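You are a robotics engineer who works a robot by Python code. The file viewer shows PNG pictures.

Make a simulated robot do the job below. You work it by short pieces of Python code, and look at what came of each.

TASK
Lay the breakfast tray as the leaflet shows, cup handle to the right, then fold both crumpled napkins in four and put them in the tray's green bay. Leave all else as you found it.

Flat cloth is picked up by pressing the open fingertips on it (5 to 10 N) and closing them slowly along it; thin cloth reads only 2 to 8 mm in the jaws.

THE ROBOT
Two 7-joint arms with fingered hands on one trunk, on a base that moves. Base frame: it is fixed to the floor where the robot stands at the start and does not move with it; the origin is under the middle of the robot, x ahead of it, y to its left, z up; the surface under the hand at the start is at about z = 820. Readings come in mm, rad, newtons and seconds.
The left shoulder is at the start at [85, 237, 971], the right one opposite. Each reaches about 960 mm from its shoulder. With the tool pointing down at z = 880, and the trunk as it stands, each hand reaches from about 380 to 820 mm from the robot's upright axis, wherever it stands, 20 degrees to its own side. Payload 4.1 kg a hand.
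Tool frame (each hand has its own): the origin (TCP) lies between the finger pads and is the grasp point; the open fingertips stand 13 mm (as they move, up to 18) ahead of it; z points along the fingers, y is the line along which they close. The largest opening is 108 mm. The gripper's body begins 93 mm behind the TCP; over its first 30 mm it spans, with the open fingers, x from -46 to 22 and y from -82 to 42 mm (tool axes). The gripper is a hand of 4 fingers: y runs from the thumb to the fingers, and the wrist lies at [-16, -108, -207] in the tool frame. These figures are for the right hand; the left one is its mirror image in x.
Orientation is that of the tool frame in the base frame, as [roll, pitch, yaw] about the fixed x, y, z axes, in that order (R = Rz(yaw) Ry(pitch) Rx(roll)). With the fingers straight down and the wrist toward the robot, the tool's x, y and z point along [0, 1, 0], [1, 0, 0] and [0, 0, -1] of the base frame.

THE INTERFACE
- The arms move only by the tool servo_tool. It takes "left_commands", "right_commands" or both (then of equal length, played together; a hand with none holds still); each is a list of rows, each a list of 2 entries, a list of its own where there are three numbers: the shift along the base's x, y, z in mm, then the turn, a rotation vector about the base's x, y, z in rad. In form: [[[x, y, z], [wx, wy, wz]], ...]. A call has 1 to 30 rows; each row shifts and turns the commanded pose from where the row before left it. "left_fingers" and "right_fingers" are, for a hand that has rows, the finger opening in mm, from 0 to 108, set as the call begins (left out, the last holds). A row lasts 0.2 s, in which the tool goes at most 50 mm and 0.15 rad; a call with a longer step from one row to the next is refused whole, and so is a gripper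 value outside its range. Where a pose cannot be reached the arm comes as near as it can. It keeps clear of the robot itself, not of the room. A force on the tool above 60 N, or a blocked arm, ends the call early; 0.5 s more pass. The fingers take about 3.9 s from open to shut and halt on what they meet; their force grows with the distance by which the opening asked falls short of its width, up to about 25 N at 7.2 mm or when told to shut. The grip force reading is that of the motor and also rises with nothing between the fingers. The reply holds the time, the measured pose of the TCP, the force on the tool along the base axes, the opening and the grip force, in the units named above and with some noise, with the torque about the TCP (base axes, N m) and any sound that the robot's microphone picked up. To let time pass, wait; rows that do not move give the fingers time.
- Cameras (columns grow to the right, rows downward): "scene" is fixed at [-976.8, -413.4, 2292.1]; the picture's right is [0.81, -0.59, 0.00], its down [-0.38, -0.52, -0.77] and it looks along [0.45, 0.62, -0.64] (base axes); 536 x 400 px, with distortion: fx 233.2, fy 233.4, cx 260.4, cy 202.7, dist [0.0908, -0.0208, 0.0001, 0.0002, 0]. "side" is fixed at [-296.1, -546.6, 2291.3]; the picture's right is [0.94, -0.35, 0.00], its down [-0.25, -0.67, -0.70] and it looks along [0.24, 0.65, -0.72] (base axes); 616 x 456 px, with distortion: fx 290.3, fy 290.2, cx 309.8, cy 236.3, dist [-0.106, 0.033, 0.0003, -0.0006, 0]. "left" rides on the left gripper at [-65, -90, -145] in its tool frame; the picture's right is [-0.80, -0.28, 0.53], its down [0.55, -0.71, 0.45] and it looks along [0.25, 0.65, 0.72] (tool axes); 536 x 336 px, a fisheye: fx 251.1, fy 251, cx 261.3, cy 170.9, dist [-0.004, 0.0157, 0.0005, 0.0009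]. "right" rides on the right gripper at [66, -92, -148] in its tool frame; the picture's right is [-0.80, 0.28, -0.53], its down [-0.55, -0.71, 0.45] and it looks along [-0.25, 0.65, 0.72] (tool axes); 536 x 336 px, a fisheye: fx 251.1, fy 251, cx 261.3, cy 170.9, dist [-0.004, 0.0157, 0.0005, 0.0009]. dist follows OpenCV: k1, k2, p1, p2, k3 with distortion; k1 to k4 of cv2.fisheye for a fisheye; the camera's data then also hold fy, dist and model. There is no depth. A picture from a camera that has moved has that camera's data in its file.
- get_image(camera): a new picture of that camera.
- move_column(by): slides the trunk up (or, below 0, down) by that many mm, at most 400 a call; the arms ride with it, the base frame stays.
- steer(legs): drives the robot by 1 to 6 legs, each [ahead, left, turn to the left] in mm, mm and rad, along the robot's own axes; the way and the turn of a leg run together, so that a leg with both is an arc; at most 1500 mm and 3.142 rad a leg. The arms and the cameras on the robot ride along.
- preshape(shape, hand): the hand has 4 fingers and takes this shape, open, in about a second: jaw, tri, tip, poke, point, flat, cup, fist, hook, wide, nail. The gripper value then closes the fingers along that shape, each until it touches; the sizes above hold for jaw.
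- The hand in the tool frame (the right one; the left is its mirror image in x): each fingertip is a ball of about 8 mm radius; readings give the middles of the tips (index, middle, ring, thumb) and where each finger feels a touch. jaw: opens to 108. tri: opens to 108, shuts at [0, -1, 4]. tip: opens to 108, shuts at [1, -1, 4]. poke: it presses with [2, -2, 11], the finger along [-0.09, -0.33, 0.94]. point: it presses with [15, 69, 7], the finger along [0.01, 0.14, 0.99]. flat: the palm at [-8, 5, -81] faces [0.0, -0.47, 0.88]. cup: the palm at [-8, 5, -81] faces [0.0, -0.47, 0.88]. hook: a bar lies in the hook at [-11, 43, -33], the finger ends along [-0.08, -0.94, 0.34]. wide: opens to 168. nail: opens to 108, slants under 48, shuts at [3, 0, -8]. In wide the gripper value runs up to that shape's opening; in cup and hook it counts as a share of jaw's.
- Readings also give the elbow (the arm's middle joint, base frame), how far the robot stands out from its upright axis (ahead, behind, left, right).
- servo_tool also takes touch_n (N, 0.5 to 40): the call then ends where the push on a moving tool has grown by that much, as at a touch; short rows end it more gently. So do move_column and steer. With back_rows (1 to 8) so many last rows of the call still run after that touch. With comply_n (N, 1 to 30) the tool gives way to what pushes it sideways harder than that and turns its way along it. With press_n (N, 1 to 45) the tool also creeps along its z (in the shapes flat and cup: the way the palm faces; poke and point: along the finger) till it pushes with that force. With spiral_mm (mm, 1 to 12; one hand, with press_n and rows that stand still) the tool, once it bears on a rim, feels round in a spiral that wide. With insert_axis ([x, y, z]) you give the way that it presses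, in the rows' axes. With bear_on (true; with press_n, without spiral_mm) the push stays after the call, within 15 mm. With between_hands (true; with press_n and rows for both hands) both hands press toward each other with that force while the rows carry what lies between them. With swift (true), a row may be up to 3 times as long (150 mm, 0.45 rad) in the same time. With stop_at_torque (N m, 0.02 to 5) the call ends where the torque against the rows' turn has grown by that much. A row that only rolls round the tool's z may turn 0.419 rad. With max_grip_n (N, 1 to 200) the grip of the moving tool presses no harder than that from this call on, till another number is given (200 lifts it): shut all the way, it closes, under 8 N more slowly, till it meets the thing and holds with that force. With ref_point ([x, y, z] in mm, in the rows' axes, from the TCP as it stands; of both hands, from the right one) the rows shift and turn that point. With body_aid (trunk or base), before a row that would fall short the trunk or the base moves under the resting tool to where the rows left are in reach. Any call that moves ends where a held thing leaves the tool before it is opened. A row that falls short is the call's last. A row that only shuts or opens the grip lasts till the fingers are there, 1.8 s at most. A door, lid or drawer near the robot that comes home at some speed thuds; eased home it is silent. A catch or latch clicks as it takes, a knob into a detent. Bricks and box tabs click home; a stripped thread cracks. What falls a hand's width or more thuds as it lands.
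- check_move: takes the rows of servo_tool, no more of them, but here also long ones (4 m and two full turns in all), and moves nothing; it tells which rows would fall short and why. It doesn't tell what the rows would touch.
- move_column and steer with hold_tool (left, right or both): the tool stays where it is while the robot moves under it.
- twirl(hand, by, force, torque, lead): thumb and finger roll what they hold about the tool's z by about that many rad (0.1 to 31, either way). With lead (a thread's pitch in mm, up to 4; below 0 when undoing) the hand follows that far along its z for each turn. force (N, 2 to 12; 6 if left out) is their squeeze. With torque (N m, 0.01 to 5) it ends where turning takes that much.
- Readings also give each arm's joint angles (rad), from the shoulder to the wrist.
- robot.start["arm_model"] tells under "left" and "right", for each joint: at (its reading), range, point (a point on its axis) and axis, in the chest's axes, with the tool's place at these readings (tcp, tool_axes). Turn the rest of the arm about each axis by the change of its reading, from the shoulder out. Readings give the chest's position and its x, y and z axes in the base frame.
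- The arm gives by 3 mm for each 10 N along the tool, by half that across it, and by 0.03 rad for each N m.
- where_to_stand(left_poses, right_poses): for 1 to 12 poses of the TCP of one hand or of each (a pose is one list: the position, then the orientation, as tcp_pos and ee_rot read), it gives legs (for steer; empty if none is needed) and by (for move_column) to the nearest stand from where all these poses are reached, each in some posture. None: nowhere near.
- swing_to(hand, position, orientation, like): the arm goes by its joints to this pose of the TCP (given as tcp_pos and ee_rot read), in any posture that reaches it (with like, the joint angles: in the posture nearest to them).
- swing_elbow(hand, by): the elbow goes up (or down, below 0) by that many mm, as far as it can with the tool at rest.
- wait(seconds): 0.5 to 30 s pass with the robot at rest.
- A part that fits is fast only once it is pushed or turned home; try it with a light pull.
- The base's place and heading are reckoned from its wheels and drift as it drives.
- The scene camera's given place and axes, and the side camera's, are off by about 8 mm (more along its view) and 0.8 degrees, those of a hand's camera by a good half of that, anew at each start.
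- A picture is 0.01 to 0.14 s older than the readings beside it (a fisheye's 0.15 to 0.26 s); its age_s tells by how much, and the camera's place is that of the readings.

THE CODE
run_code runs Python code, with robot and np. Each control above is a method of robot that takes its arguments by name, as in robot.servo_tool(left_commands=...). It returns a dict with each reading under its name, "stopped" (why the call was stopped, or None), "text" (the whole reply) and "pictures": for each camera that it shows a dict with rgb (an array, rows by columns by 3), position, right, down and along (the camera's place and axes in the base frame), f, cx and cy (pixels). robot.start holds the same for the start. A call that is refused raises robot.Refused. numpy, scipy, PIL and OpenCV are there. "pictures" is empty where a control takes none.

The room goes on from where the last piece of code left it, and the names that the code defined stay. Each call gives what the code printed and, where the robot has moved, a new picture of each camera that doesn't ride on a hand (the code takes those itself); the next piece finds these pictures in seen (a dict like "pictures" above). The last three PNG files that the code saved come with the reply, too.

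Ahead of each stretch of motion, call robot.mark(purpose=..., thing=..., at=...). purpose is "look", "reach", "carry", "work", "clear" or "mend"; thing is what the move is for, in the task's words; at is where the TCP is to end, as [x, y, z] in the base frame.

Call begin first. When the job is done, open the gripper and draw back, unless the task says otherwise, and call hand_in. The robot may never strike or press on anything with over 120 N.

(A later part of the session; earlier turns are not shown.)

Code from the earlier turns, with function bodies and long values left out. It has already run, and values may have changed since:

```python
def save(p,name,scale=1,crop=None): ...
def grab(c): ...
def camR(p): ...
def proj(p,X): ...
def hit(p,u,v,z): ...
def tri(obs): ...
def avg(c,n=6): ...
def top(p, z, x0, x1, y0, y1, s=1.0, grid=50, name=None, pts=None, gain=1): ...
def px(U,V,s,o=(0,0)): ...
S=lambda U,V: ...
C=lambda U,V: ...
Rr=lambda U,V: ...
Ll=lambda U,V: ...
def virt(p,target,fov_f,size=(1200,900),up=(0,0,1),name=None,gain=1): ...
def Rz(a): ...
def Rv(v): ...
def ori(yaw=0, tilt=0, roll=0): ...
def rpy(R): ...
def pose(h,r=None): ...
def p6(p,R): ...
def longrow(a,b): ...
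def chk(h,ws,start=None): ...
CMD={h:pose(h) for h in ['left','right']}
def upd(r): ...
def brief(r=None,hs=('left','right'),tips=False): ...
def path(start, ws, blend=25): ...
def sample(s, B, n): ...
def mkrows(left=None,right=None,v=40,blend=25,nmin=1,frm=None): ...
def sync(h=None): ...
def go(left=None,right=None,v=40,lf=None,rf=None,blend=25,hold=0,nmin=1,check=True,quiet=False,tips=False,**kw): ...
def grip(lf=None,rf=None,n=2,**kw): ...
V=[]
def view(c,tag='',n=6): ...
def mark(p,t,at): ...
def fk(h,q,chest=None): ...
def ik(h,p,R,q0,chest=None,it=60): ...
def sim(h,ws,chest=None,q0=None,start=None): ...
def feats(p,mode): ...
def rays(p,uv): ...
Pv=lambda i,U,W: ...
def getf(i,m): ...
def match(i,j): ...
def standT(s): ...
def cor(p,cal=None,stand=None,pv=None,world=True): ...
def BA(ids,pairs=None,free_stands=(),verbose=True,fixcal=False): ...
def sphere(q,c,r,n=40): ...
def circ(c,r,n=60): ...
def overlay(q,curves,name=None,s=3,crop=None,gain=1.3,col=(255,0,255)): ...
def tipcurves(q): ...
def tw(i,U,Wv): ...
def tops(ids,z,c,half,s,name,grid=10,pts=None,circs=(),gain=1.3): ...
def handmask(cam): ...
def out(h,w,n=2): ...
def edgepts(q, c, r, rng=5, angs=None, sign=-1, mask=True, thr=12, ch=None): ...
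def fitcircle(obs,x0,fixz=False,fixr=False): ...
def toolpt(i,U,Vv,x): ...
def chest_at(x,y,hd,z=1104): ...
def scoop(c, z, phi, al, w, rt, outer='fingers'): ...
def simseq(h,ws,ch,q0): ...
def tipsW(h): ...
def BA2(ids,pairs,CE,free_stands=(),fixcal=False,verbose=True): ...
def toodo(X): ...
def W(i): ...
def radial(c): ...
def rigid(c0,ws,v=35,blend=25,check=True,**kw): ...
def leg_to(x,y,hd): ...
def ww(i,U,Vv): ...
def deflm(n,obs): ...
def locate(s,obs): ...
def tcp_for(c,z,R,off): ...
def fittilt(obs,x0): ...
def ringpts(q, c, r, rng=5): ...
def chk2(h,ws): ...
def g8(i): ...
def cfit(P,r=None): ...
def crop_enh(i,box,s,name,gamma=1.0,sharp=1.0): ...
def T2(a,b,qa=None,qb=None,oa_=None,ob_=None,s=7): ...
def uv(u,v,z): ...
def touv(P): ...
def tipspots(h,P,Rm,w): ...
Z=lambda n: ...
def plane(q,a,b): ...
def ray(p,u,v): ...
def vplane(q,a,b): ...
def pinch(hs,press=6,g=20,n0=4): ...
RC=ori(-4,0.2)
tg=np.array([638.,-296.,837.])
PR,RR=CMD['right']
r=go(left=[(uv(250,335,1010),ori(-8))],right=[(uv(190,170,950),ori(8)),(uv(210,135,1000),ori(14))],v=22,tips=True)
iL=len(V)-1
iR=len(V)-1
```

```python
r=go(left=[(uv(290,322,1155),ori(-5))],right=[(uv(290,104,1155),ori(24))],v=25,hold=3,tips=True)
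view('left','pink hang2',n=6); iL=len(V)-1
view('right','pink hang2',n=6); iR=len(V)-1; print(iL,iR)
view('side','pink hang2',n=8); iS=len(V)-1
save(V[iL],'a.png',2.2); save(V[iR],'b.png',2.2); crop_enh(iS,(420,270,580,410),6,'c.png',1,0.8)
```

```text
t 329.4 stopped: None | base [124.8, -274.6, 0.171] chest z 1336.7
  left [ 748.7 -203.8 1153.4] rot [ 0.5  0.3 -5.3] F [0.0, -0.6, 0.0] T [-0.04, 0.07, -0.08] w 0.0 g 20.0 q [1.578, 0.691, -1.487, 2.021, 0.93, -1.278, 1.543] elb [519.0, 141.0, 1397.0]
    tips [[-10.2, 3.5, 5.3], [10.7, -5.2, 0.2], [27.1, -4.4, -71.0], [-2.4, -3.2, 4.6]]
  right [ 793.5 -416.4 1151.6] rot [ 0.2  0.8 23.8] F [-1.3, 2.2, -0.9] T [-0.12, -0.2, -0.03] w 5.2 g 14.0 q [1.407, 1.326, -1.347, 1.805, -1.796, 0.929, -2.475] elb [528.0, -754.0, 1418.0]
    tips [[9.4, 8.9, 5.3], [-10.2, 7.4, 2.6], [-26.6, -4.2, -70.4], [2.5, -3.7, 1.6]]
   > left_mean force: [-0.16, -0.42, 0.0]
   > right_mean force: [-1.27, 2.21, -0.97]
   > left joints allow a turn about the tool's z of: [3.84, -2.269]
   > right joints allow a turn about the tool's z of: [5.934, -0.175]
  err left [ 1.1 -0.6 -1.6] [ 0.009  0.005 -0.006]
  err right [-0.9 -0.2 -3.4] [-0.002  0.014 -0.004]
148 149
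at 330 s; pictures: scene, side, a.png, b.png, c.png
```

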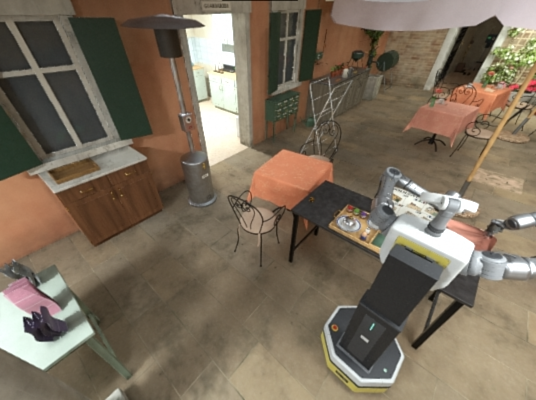

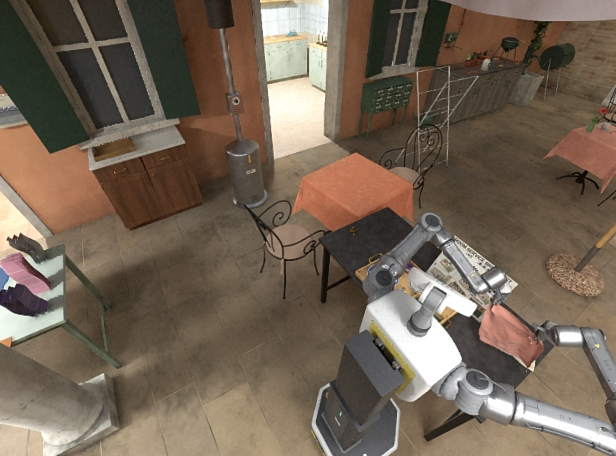

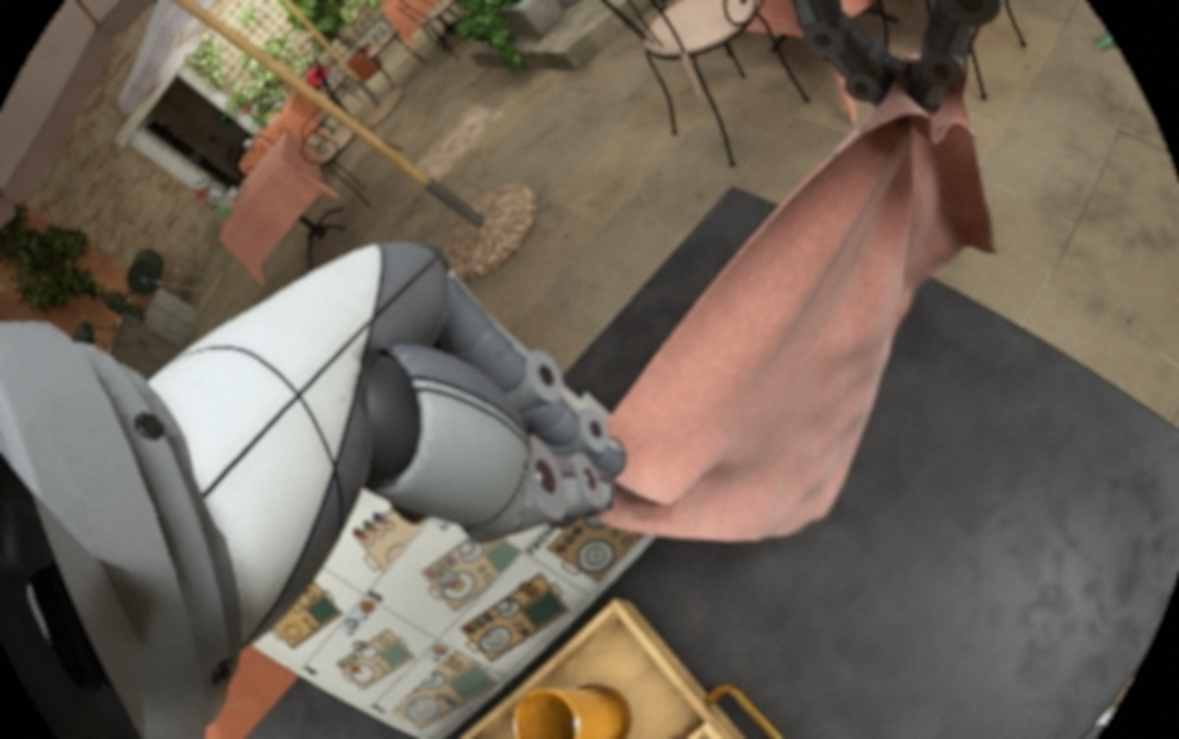

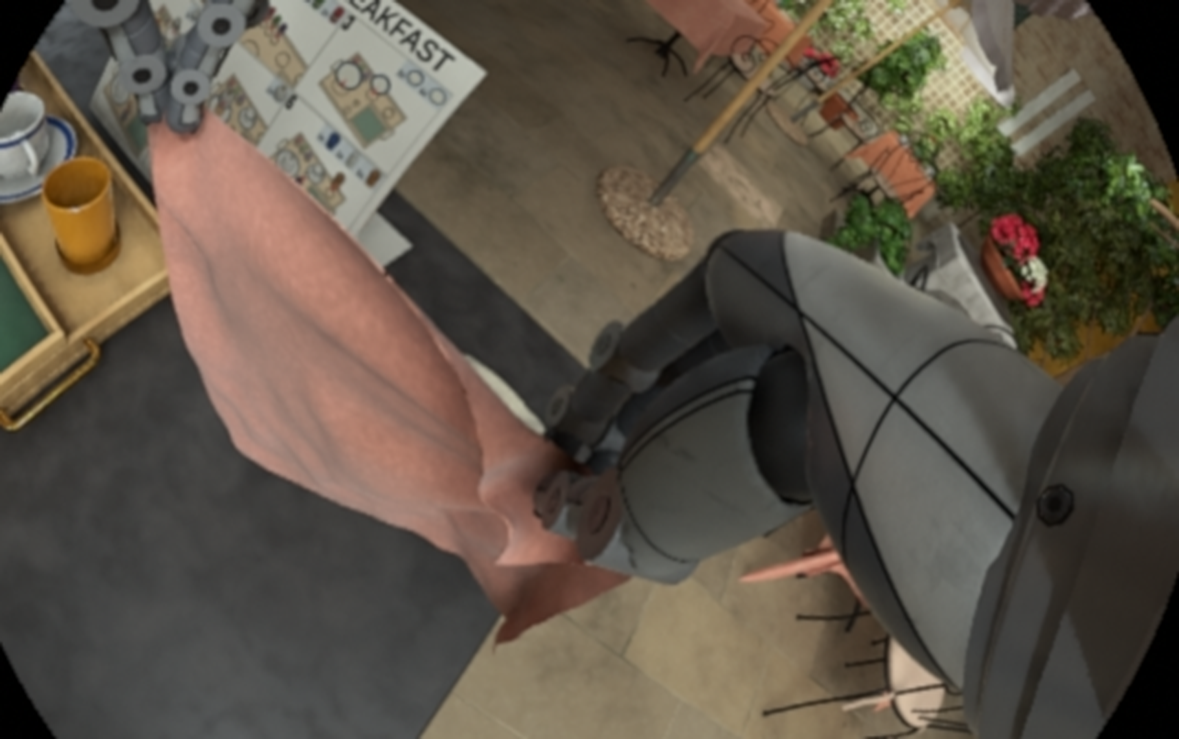

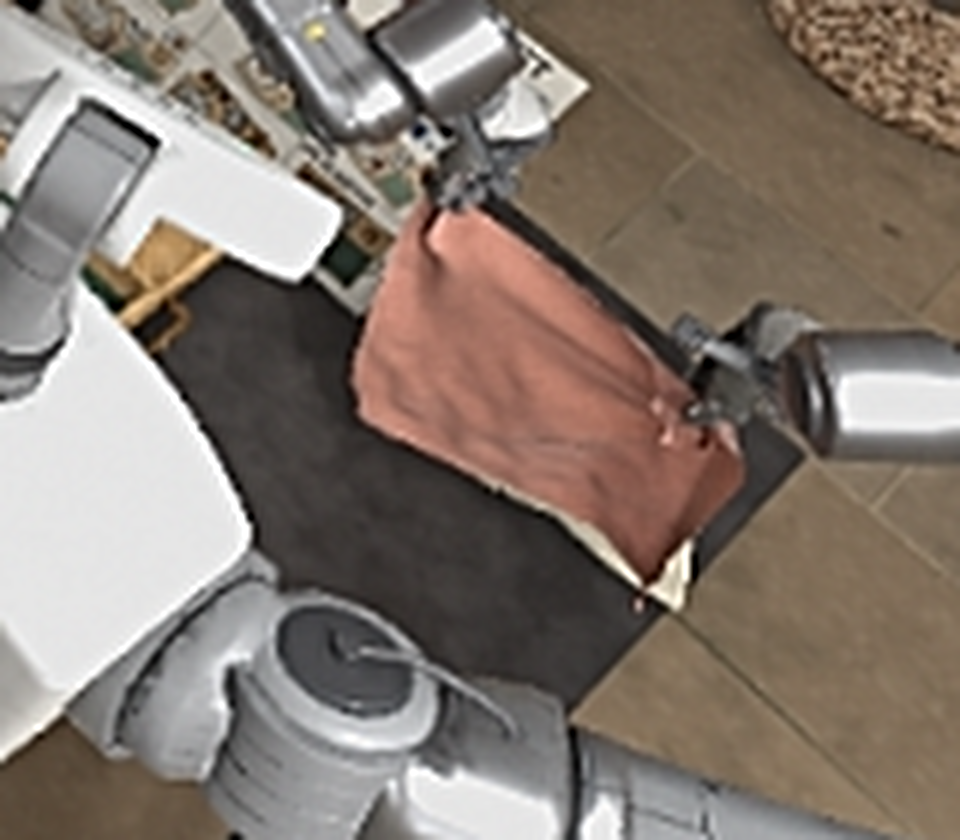

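```python
qL,qR,qS=W(148),W(149),W(150)
Dd,res=tri([(qL,*px(829,517,2.2)),(qR,*px(238,450,2.2)),(qS,*px(360,418,6,(420,270)))]); print('D',touv(Dd),res)
Bb,res=tri([(qL,*px(997,254,2.2)),(qR,*px(496,650,2.2)),(qS,*px(638,607,6,(420,270)))]); print('B',touv(Bb),res)
Ct,res=tri([(qL,*px(937,140,2.2)),(qR,*px(497,563,2.2))]); print('C tip',touv(Ct),res)
print(touv(pose('left')[0]),touv(pose('right')[0]),np.linalg.norm(Dd-Bb),np.linalg.norm(Dd-pose('left')[0]),np.linalg.norm(Bb-pose('right')[0]))
crop_enh(148,(330,0,470,160),6,'a.png',1,1.0); crop_enh(149,(20,10,160,160),6,'b.png',1,1.0); crop_enh(148,(230,160,340,270),7,'c.png',1,1.0)
```

```text
D [285.7 254.5 876.2] [array([-1.1, -0.2]), array([-0.8,  0.7]), array([0.2, 0.2])]
B [279.7  28.4 953.4] [array([-1.3, -1.3]), array([-2.1,  1. ]), array([0.2, 0.2])]
C tip [ 274.   103.5 1119.4] [array([6.7, 3. ]), array([ 4.3, -8.2])]
[ 291.   321.2 1153.4] [ 289.1  104.  1151.6] 238.95139255638665 285.1911073888252 212.31349941590128
at 330 s; pictures: a.png, b.png, c.png
```

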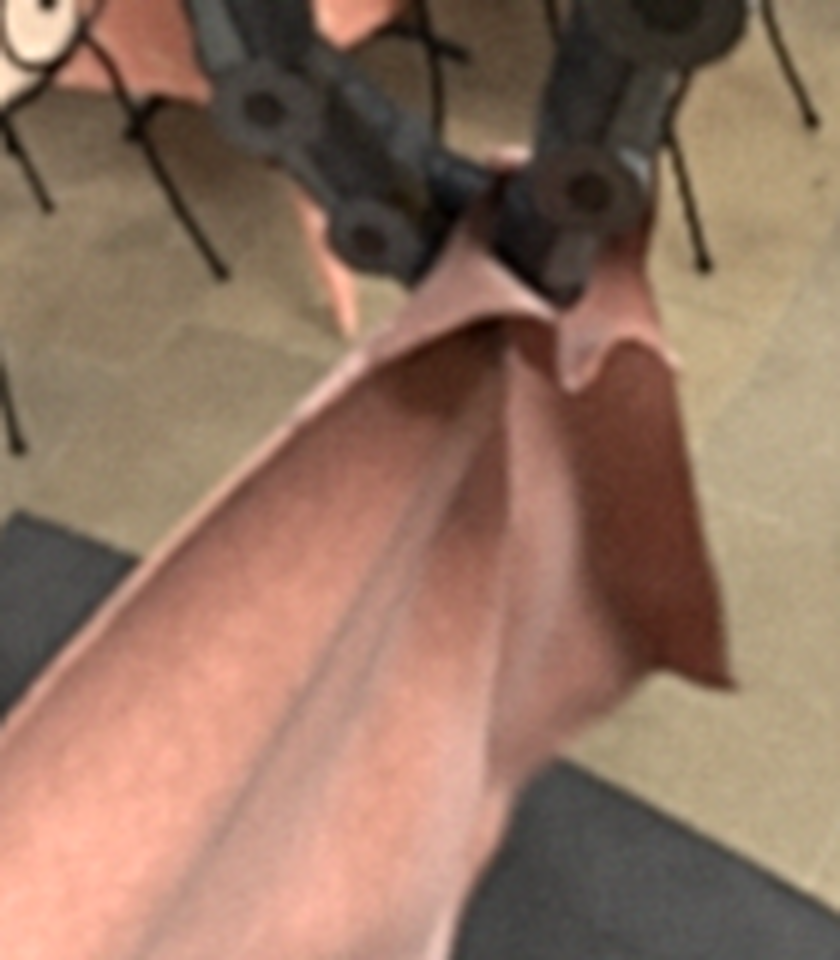

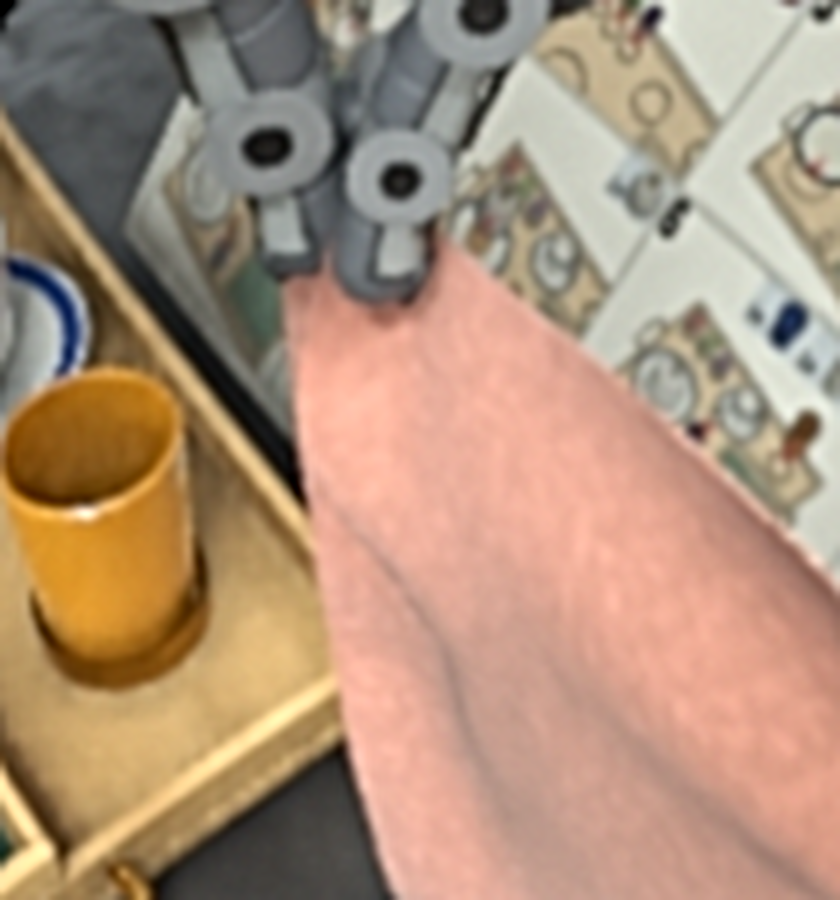

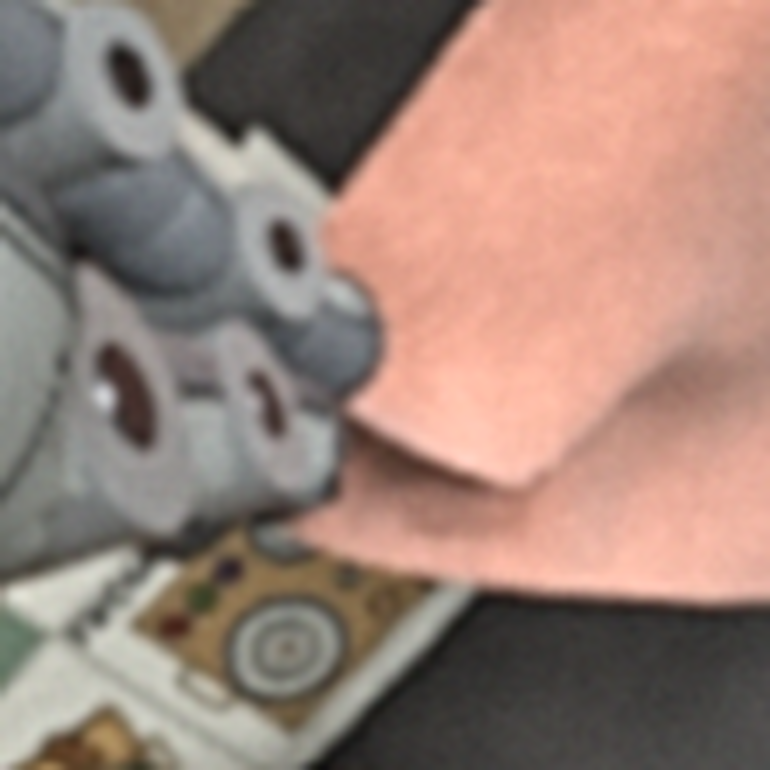

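```python
def chkL(ws): return chk2('left',ws)[:170]
def chkR(ws): return chk2('right',ws)[:170]
for u0,tl in ((90,-15),(90,-25),(110,-15),(110,-25),(130,-15)):
    print(u0,tl,chkL([(uv(u0,335,1125),ori(-5,tl)),(uv(u0+45,335,1095),ori(-5,tl)),(uv(300,335,930),ori(-5,0)),(uv(200,335,930),ori(-10,0)),(uv(110,335,840),ori(-15,0))]))
    print('   ',chkR([(uv(u0,113,1073),ori(24,tl)),(uv(u0+45,113,1043),ori(24,tl)),(uv(280,113,885),ori(24,0)),(uv(220,113,900),ori(30,0)),(uv(155,113,840),ori(40,0))]))
```

```text
90 -15 every row is in reach
    every row is in reach
90 -25 every row is in reach
    every row is in reach
110 -15 every row is in reach
    every row is in reach
110 -25 every row is in reach
    every row is in reach
130 -15 every row is in reach
    every row is in reach
at 330 s; pictures: scene, side
```

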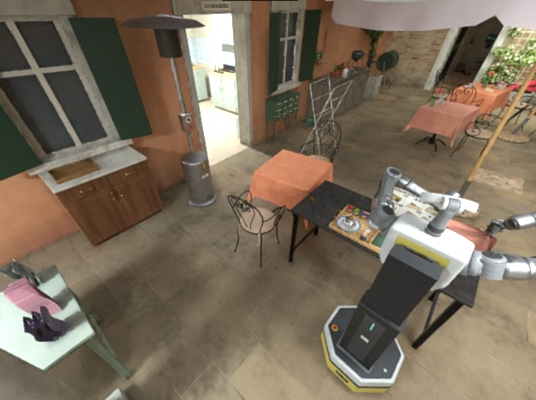

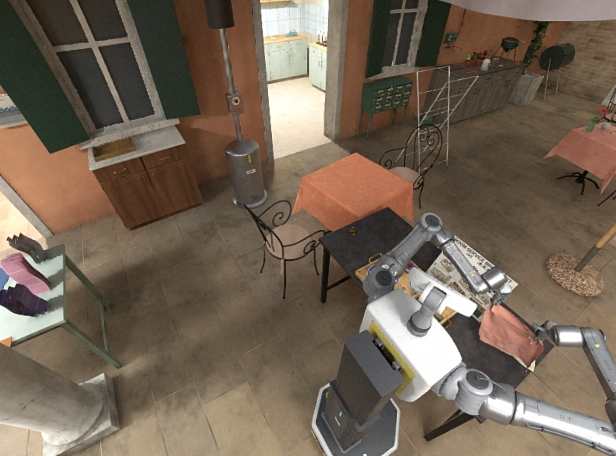

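```python
mark('work','pink napkin',list(uv(85,335,1128)))
r=go(left=[(uv(85,335,1128),ori(-5,-15))],right=[(uv(85,113,1076),ori(26,-15))],v=22,hold=3,tips=True)
view('left','pink hang3',n=6); iL=len(V)-1
view('right','pink hang3',n=6); iR=len(V)-1; print(iL,iR)
view('side','pink hang3',n=8); iS=len(V)-1
save(V[iL],'a.png',2.2); save(V[iR],'b.png',2.2); crop_enh(iS,(420,290,580,430),6,'c.png',1,0.8)
```

```text
t 333.4 stopped: None | base [124.8, -274.6, 0.171] chest z 1336.0
  left [ 544.5 -236.2 1127.2] rot [ 0.2 15.  -5.3] F [0.8, -2.0, 3.1] T [0.04, 0.24, -0.14] w 0.0 g 20.3 q [1.595, 0.644, -1.454, 2.452, 1.155, -1.499, 1.908] elb [527.0, 124.0, 1399.0]
    tips [[-12.1, 4.8, 4.7], [10.7, -5.2, 0.2], [27.1, -4.4, -71.0], [-2.7, -3.0, 3.1]]
  right [ 590.5 -451.8 1072.4] rot [ 0.  15.7 26.2] F [-2.7, 3.7, -0.1] T [-0.1, -0.35, 0.07] w 5.2 g 14.7 q [1.311, 1.471, -1.429, 2.288, -1.887, 1.051, -2.215] elb [484.0, -793.0, 1413.0]
    tips [[9.4, 8.9, 5.3], [-10.2, 7.4, 2.6], [-26.6, -4.2, -70.4], [2.5, -3.7, 1.6]]
   > left_mean force: [1.08, -3.04, 2.17]
   > right_mean force: [-2.82, 4.25, 0.1]
   > left joints allow a turn about the tool's z of: [4.538, -1.745]
   > right joints allow a turn about the tool's z of: [5.585, -0.349]
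  err left [-0.1 -1.6 -0.8] [ 0.003 -0.    -0.007]
  err right [-1.8 -0.4 -3.6] [-0.005  0.011  0.003]
151 152
at 335 s; pictures: scene, side, a.png, b.png, c.png
```

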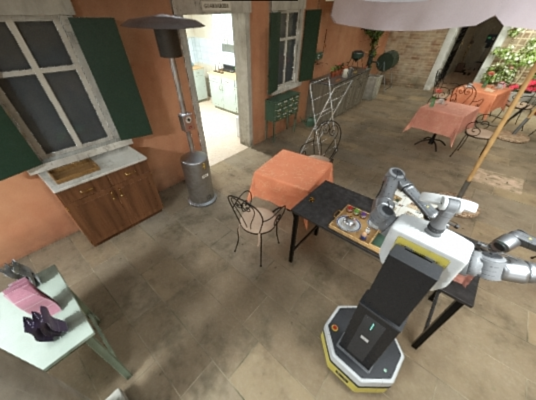

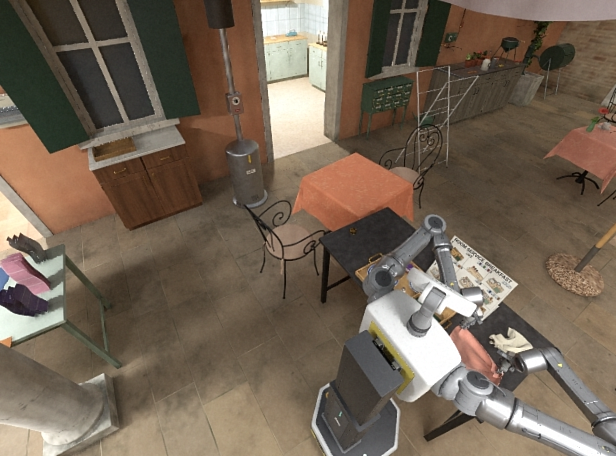

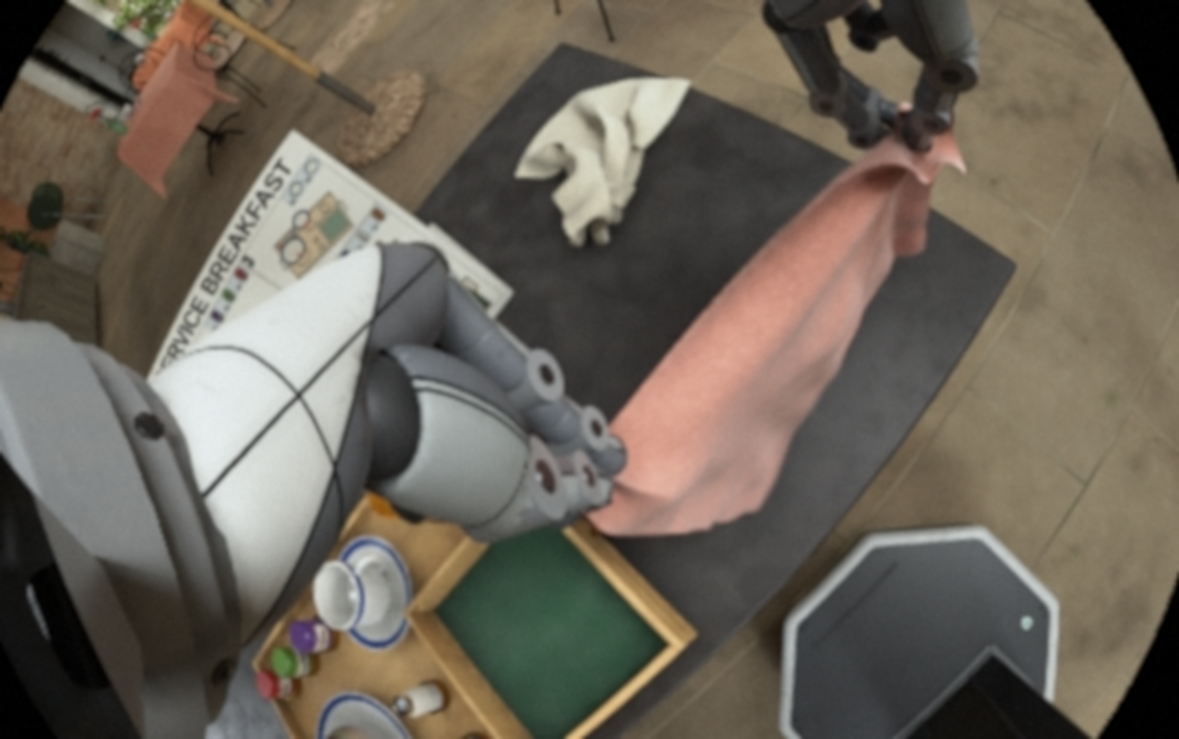

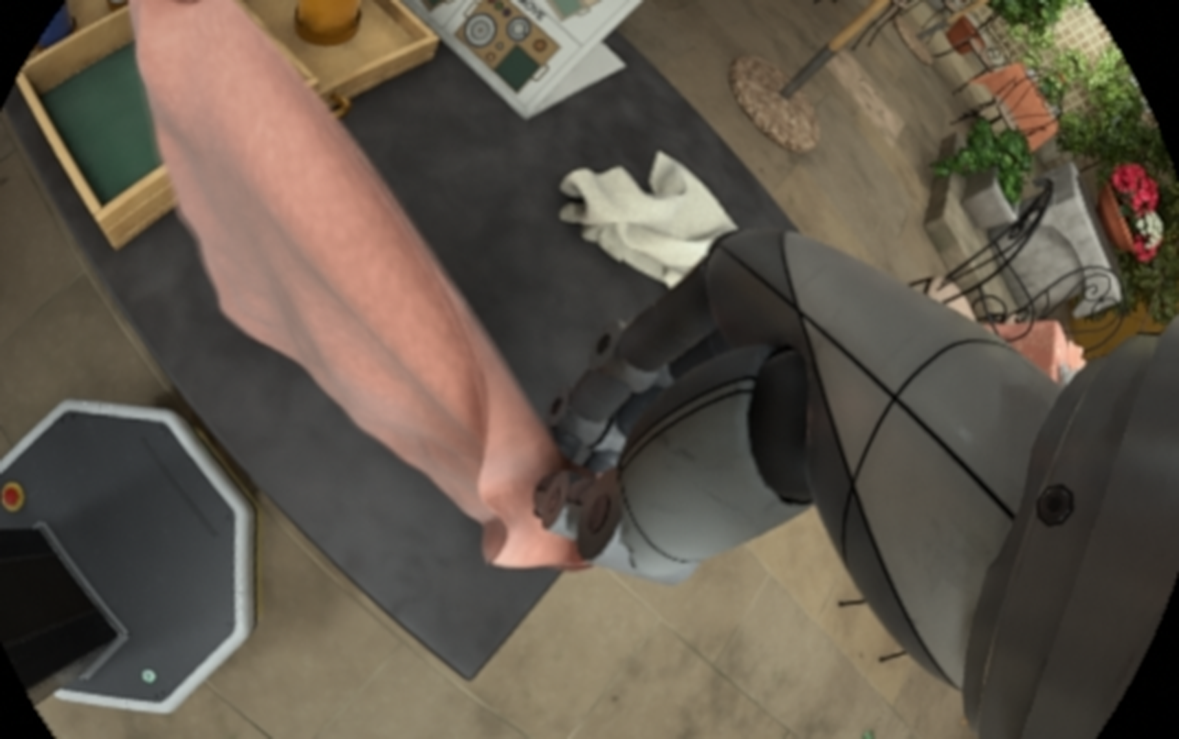

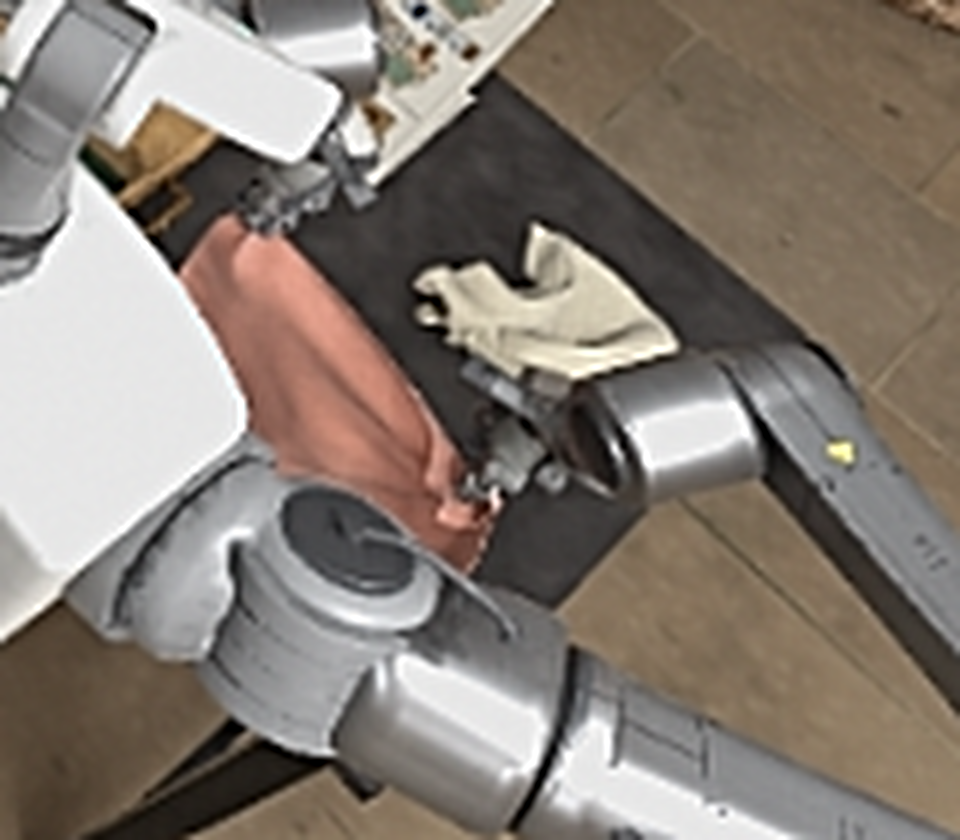

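```python
qL,qR=W(151),W(152)
Dd,res=tri([(qL,*px(762,508,2.2)),(qR,*px(222,310,2.2))]); print('D',touv(Dd),res)
Bb,res=tri([(qL,*px(922,253,2.2)),(qR,*px(487,560,2.2))]); print('B',touv(Bb),res)
crop_enh(151,(370,30,470,150),7,'a.png',1,1.0); crop_enh(152,(190,180,290,280),7,'b.png',1,1.0)
```

```text
D [ 58.2 314.6 863.2] [array([-1.2, -1.1]), array([-1.4,  1.3])]
B [ 78.8  57.3 846.2] [array([-0.1, -0.1]), array([-0.1,  0.1])]
at 335 s; pictures: a.png, b.png
```

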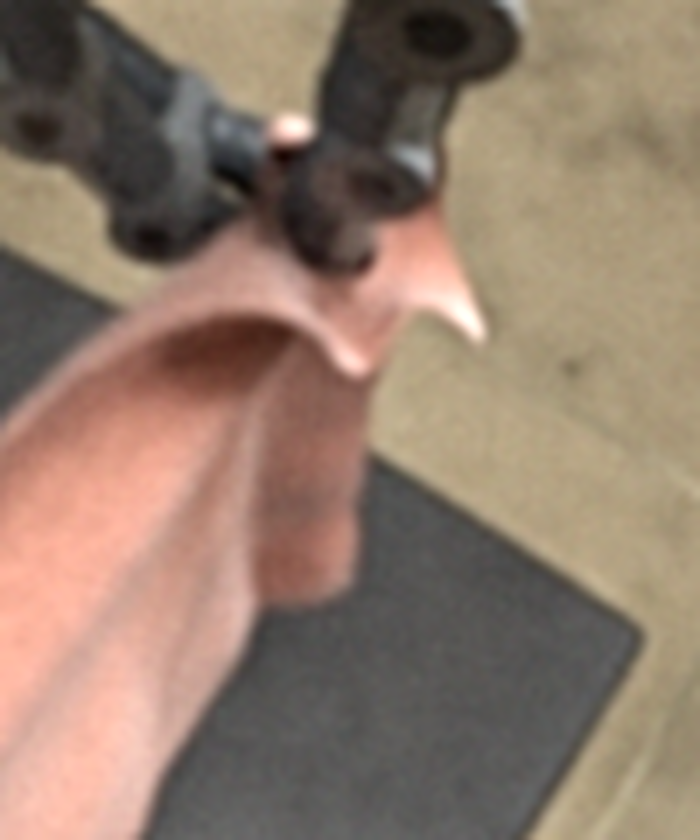

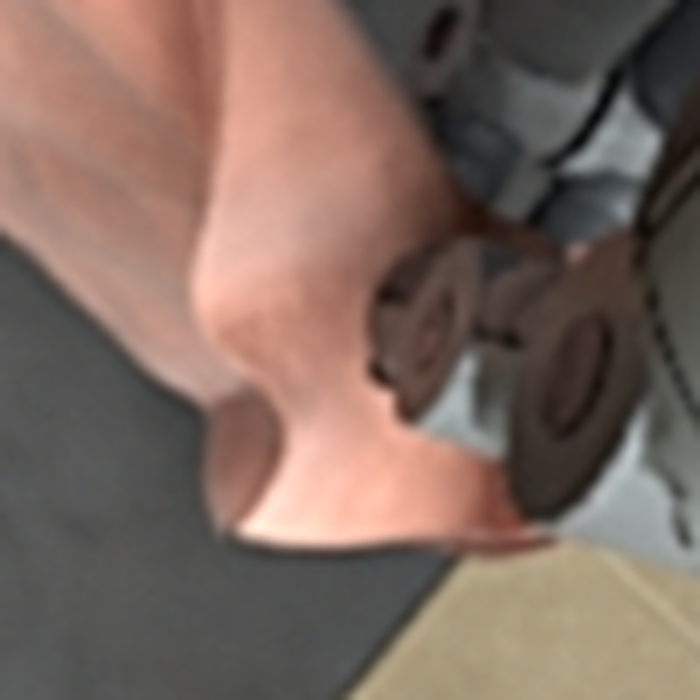

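```python
mark('work','pink napkin',list(uv(300,335,912)))
Lw=[(uv(98,335,1100),ori(-5,-14)),(uv(150,335,1052),ori(-5,-10)),(uv(230,335,978),ori(-5,-5)),(uv(302,335,912),ori(-5,0))]
Rw=[(uv(96,115,1060),ori(26,-14)),(uv(140,115,1014),ori(26,-10)),(uv(214,115,942),ori(26,-5)),(uv(281,115,880),ori(26,0))]
r=go(left=Lw,right=Rw,v=18,hold=2,tips=True)
view('left','pink laid',n=6); iL=len(V)-1
view('right','pink laid',n=6); iR=len(V)-1; print(iL,iR)
view('side','pink laid',n=8); iS=len(V)-1
save(V[iL],'a.png',2.2); save(V[iR],'b.png',2.2); crop_enh(iS,(420,290,580,430),6,'c.png',1,0.8)
```

```text
t 340.1 stopped: None | base [124.8, -274.6, 0.171] chest z 1336.9
  left [ 756.7 -189.3  911. ] rot [ 0.3  0.4 -5.1] F [-1.8, -2.4, 1.4] T [0.08, 0.03, 0.11] w 0.0 g 20.4 q [1.23, 0.527, -1.726, 1.721, 0.476, -1.038, 1.651] elb [511.0, 124.0, 1242.0]
    tips [[-12.1, 4.8, 4.7], [10.8, -5.7, 1.4], [27.1, -4.4, -71.0], [-2.7, -3.0, 3.1]]
  right [ 782.3 -406.9  876.2] rot [-0.1  0.6 26.2] F [-1.1, 2.2, -0.5] T [0.0, -0.19, -0.02] w 5.2 g 14.4 q [1.037, 1.042, -1.463, 1.613, -2.337, 0.62, -2.217] elb [559.0, -713.0, 1272.0]
    tips [[9.4, 8.9, 5.3], [-10.2, 7.4, 2.6], [-26.6, -4.2, -70.4], [2.5, -3.7, 1.6]]
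   > left_mean force: [-0.1, -1.34, 2.57]
   > right_mean force: [-0.97, 2.5, -0.49]
   > left joints allow a turn about the tool's z of: [2.269, -2.269]
   > right joints allow a turn about the tool's z of: [6.283, -0.175]
  err left [ 0.2 -1.3 -1. ] [ 0.006  0.006 -0.002]
  err right [-1.   0.4 -3.8] [-0.006  0.009  0.003]
154 155
at 342 s; pictures: scene, side, a.png, b.png, c.png
```

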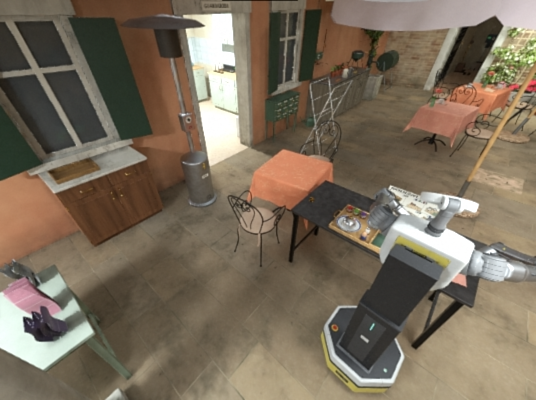

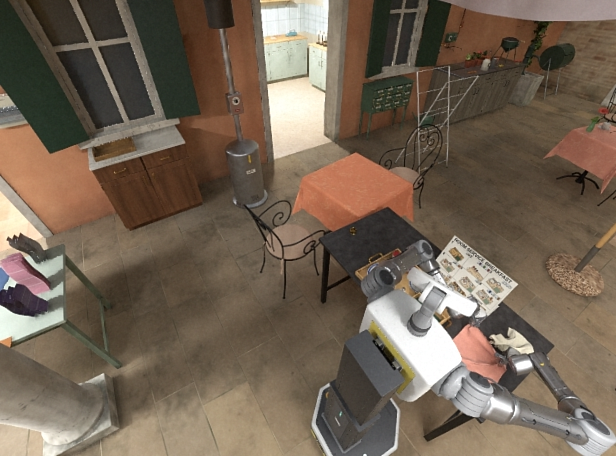

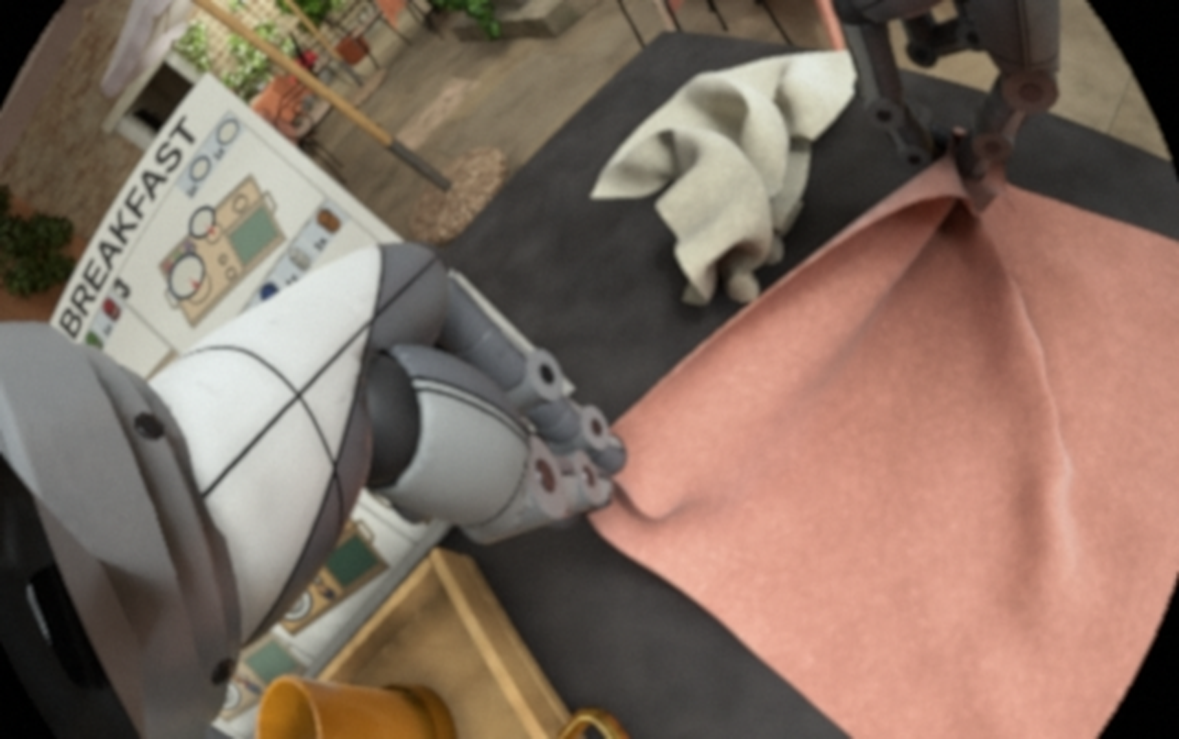

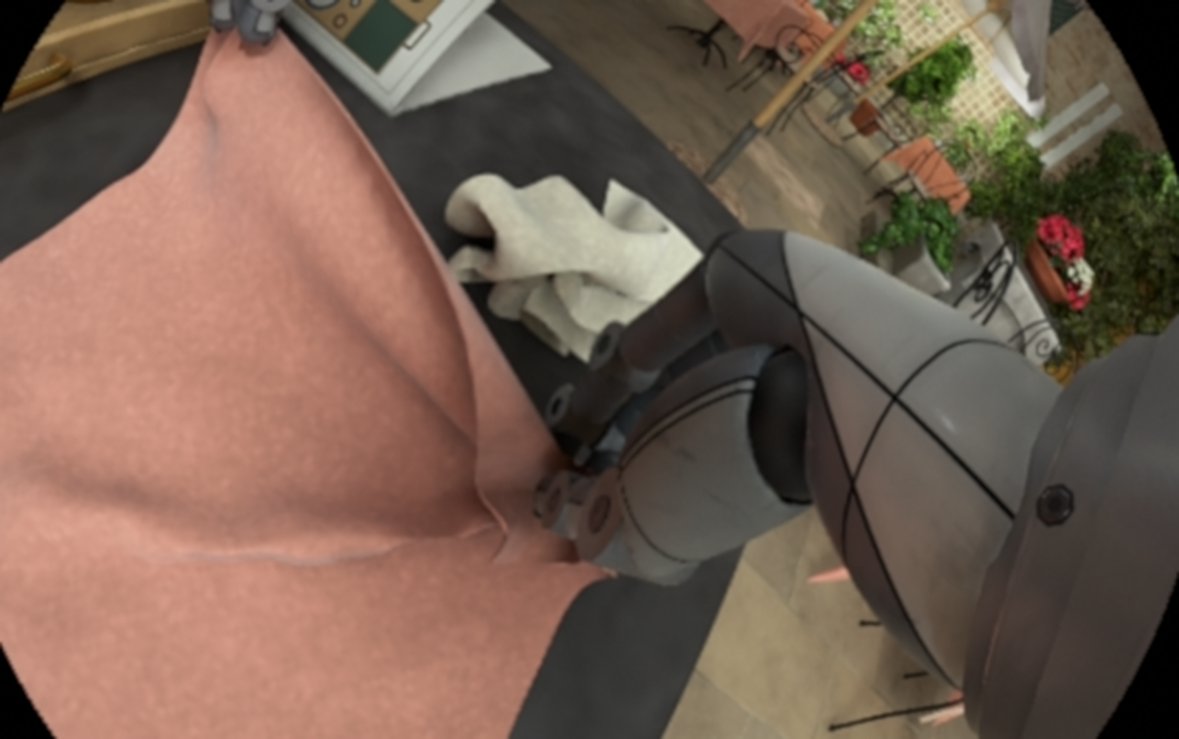

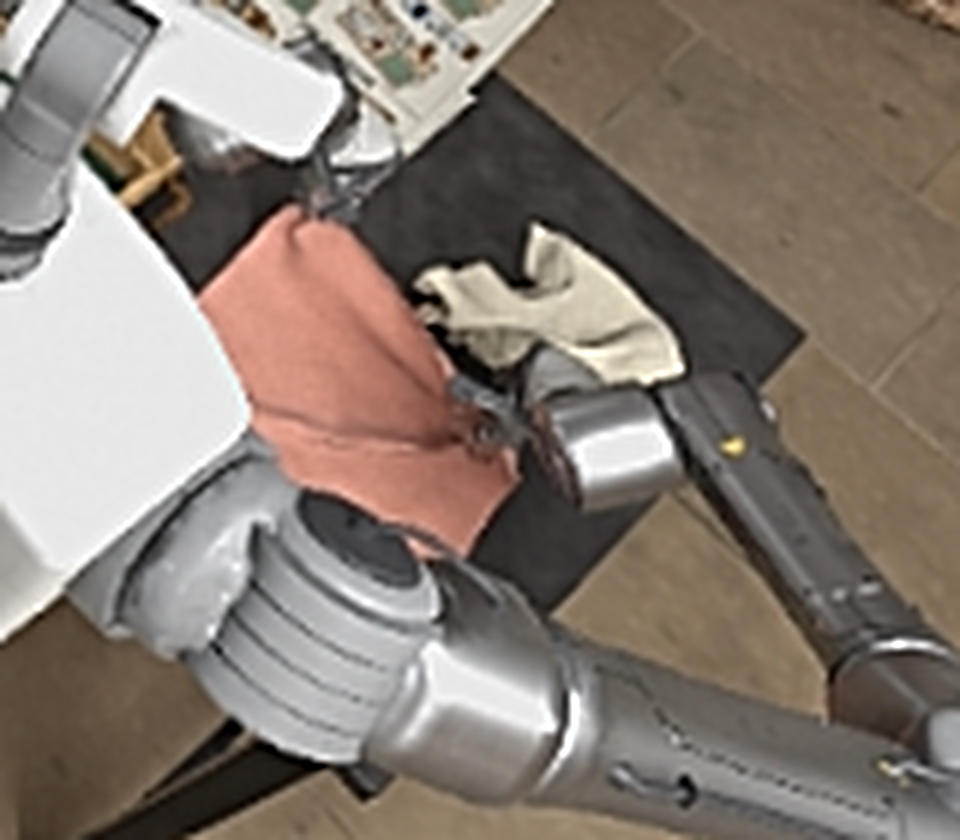

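```python
qL,qR=W(154),W(155)
print('left edge',[touv(hit(qL,*px(u,v,2.2),822)) for u,v in [(850,737),(780,680),(720,622)]],[touv(hit(qR,*px(u,v,2.2),822)) for u,v in [(2,264),(70,220)]])
print('right edge',[touv(hit(qL,*px(u,v,2.2),822)) for u,v in [(1175,240),(1090,212)]],[touv(hit(qR,*px(u,v,2.2),822)) for u,v in [(510,737),(545,655)]])
Lw=[(uv(255,335,945),ori(-6,0)),(uv(190,335,950),ori(-8,0)),(uv(150,335,930),ori(-10,0))]
Rw=[(uv(250,117,908),ori(28,0)),(uv(212,117,914),ori(30,0)),(uv(182,117,902),ori(33,0))]
r=go(left=Lw,right=Rw,v=16,hold=2,tips=True)
view('left','pink fold',n=6); iL=len(V)-1
view('right','pink fold',n=6); iR=len(V)-1; print(iL,iR)
save(V[iL],'a.png',2.2); save(V[iR],'b.png',2.2)
```

```text
left edge [array([174.2, 339.4, 822. ]), array([213.5, 344. , 822. ]), array([251.9, 345.9, 822. ])] [array([190.1, 339.1, 822. ]), array([225.8, 340.8, 822. ])]
right edge [array([175.3,  57.3, 822. ]), array([223.4,  67.3, 822. ])] [array([212.4,  61.9, 822. ]), array([248.8,  68.4, 822. ])]
t 346.0 stopped: None | base [124.8, -274.6, 0.171] chest z 1336.3
  left [ 608.5 -222.2  929.3] rot [ 0.6  0.  -9.8] F [1.5, 1.4, 3.3] T [-0.03, 0.45, -0.1] w 0.0 g 19.8 q [1.176, 0.557, -1.799, 2.149, 0.29, -1.354, 1.813] elb [497.0, 139.0, 1224.0]
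    tips [[-12.1, 4.8, 4.7], [10.8, -5.7, 1.4], [27.1, -4.4, -71.0], [-2.7, -3.0, 3.1]]
  right [ 685.3 -426.3  898.7] rot [-0.   0.4 32.7] F [0.3, 1.5, -1.7] T [0.03, 0.0, 0.13] w 5.2 g 14.5 q [0.976, 1.211, -1.452, 1.962, -2.487, 0.67, -2.128] elb [520.0, -764.0, 1294.0]
    tips [[9.4, 8.9, 5.3], [-10.2, 7.4, 2.6], [-26.6, -4.2, -70.4], [2.5, -3.7, 1.6]]
   > left_mean force: [1.16, 1.3, 3.37]
   > right_mean force: [0.33, 1.53, -1.91]
   > left joints allow a turn about the tool's z of: [3.491, -1.396]
   > right joints allow a turn about the tool's z of: [6.283, -0.349]
  err left [ 0.4 -1.6 -0.7] [ 0.01  -0.001  0.004]
  err right [-0.8  0.3 -3.3] [-0.004  0.006 -0.005]
157 158
at 346 s; pictures: scene, side, a.png, b.png
```

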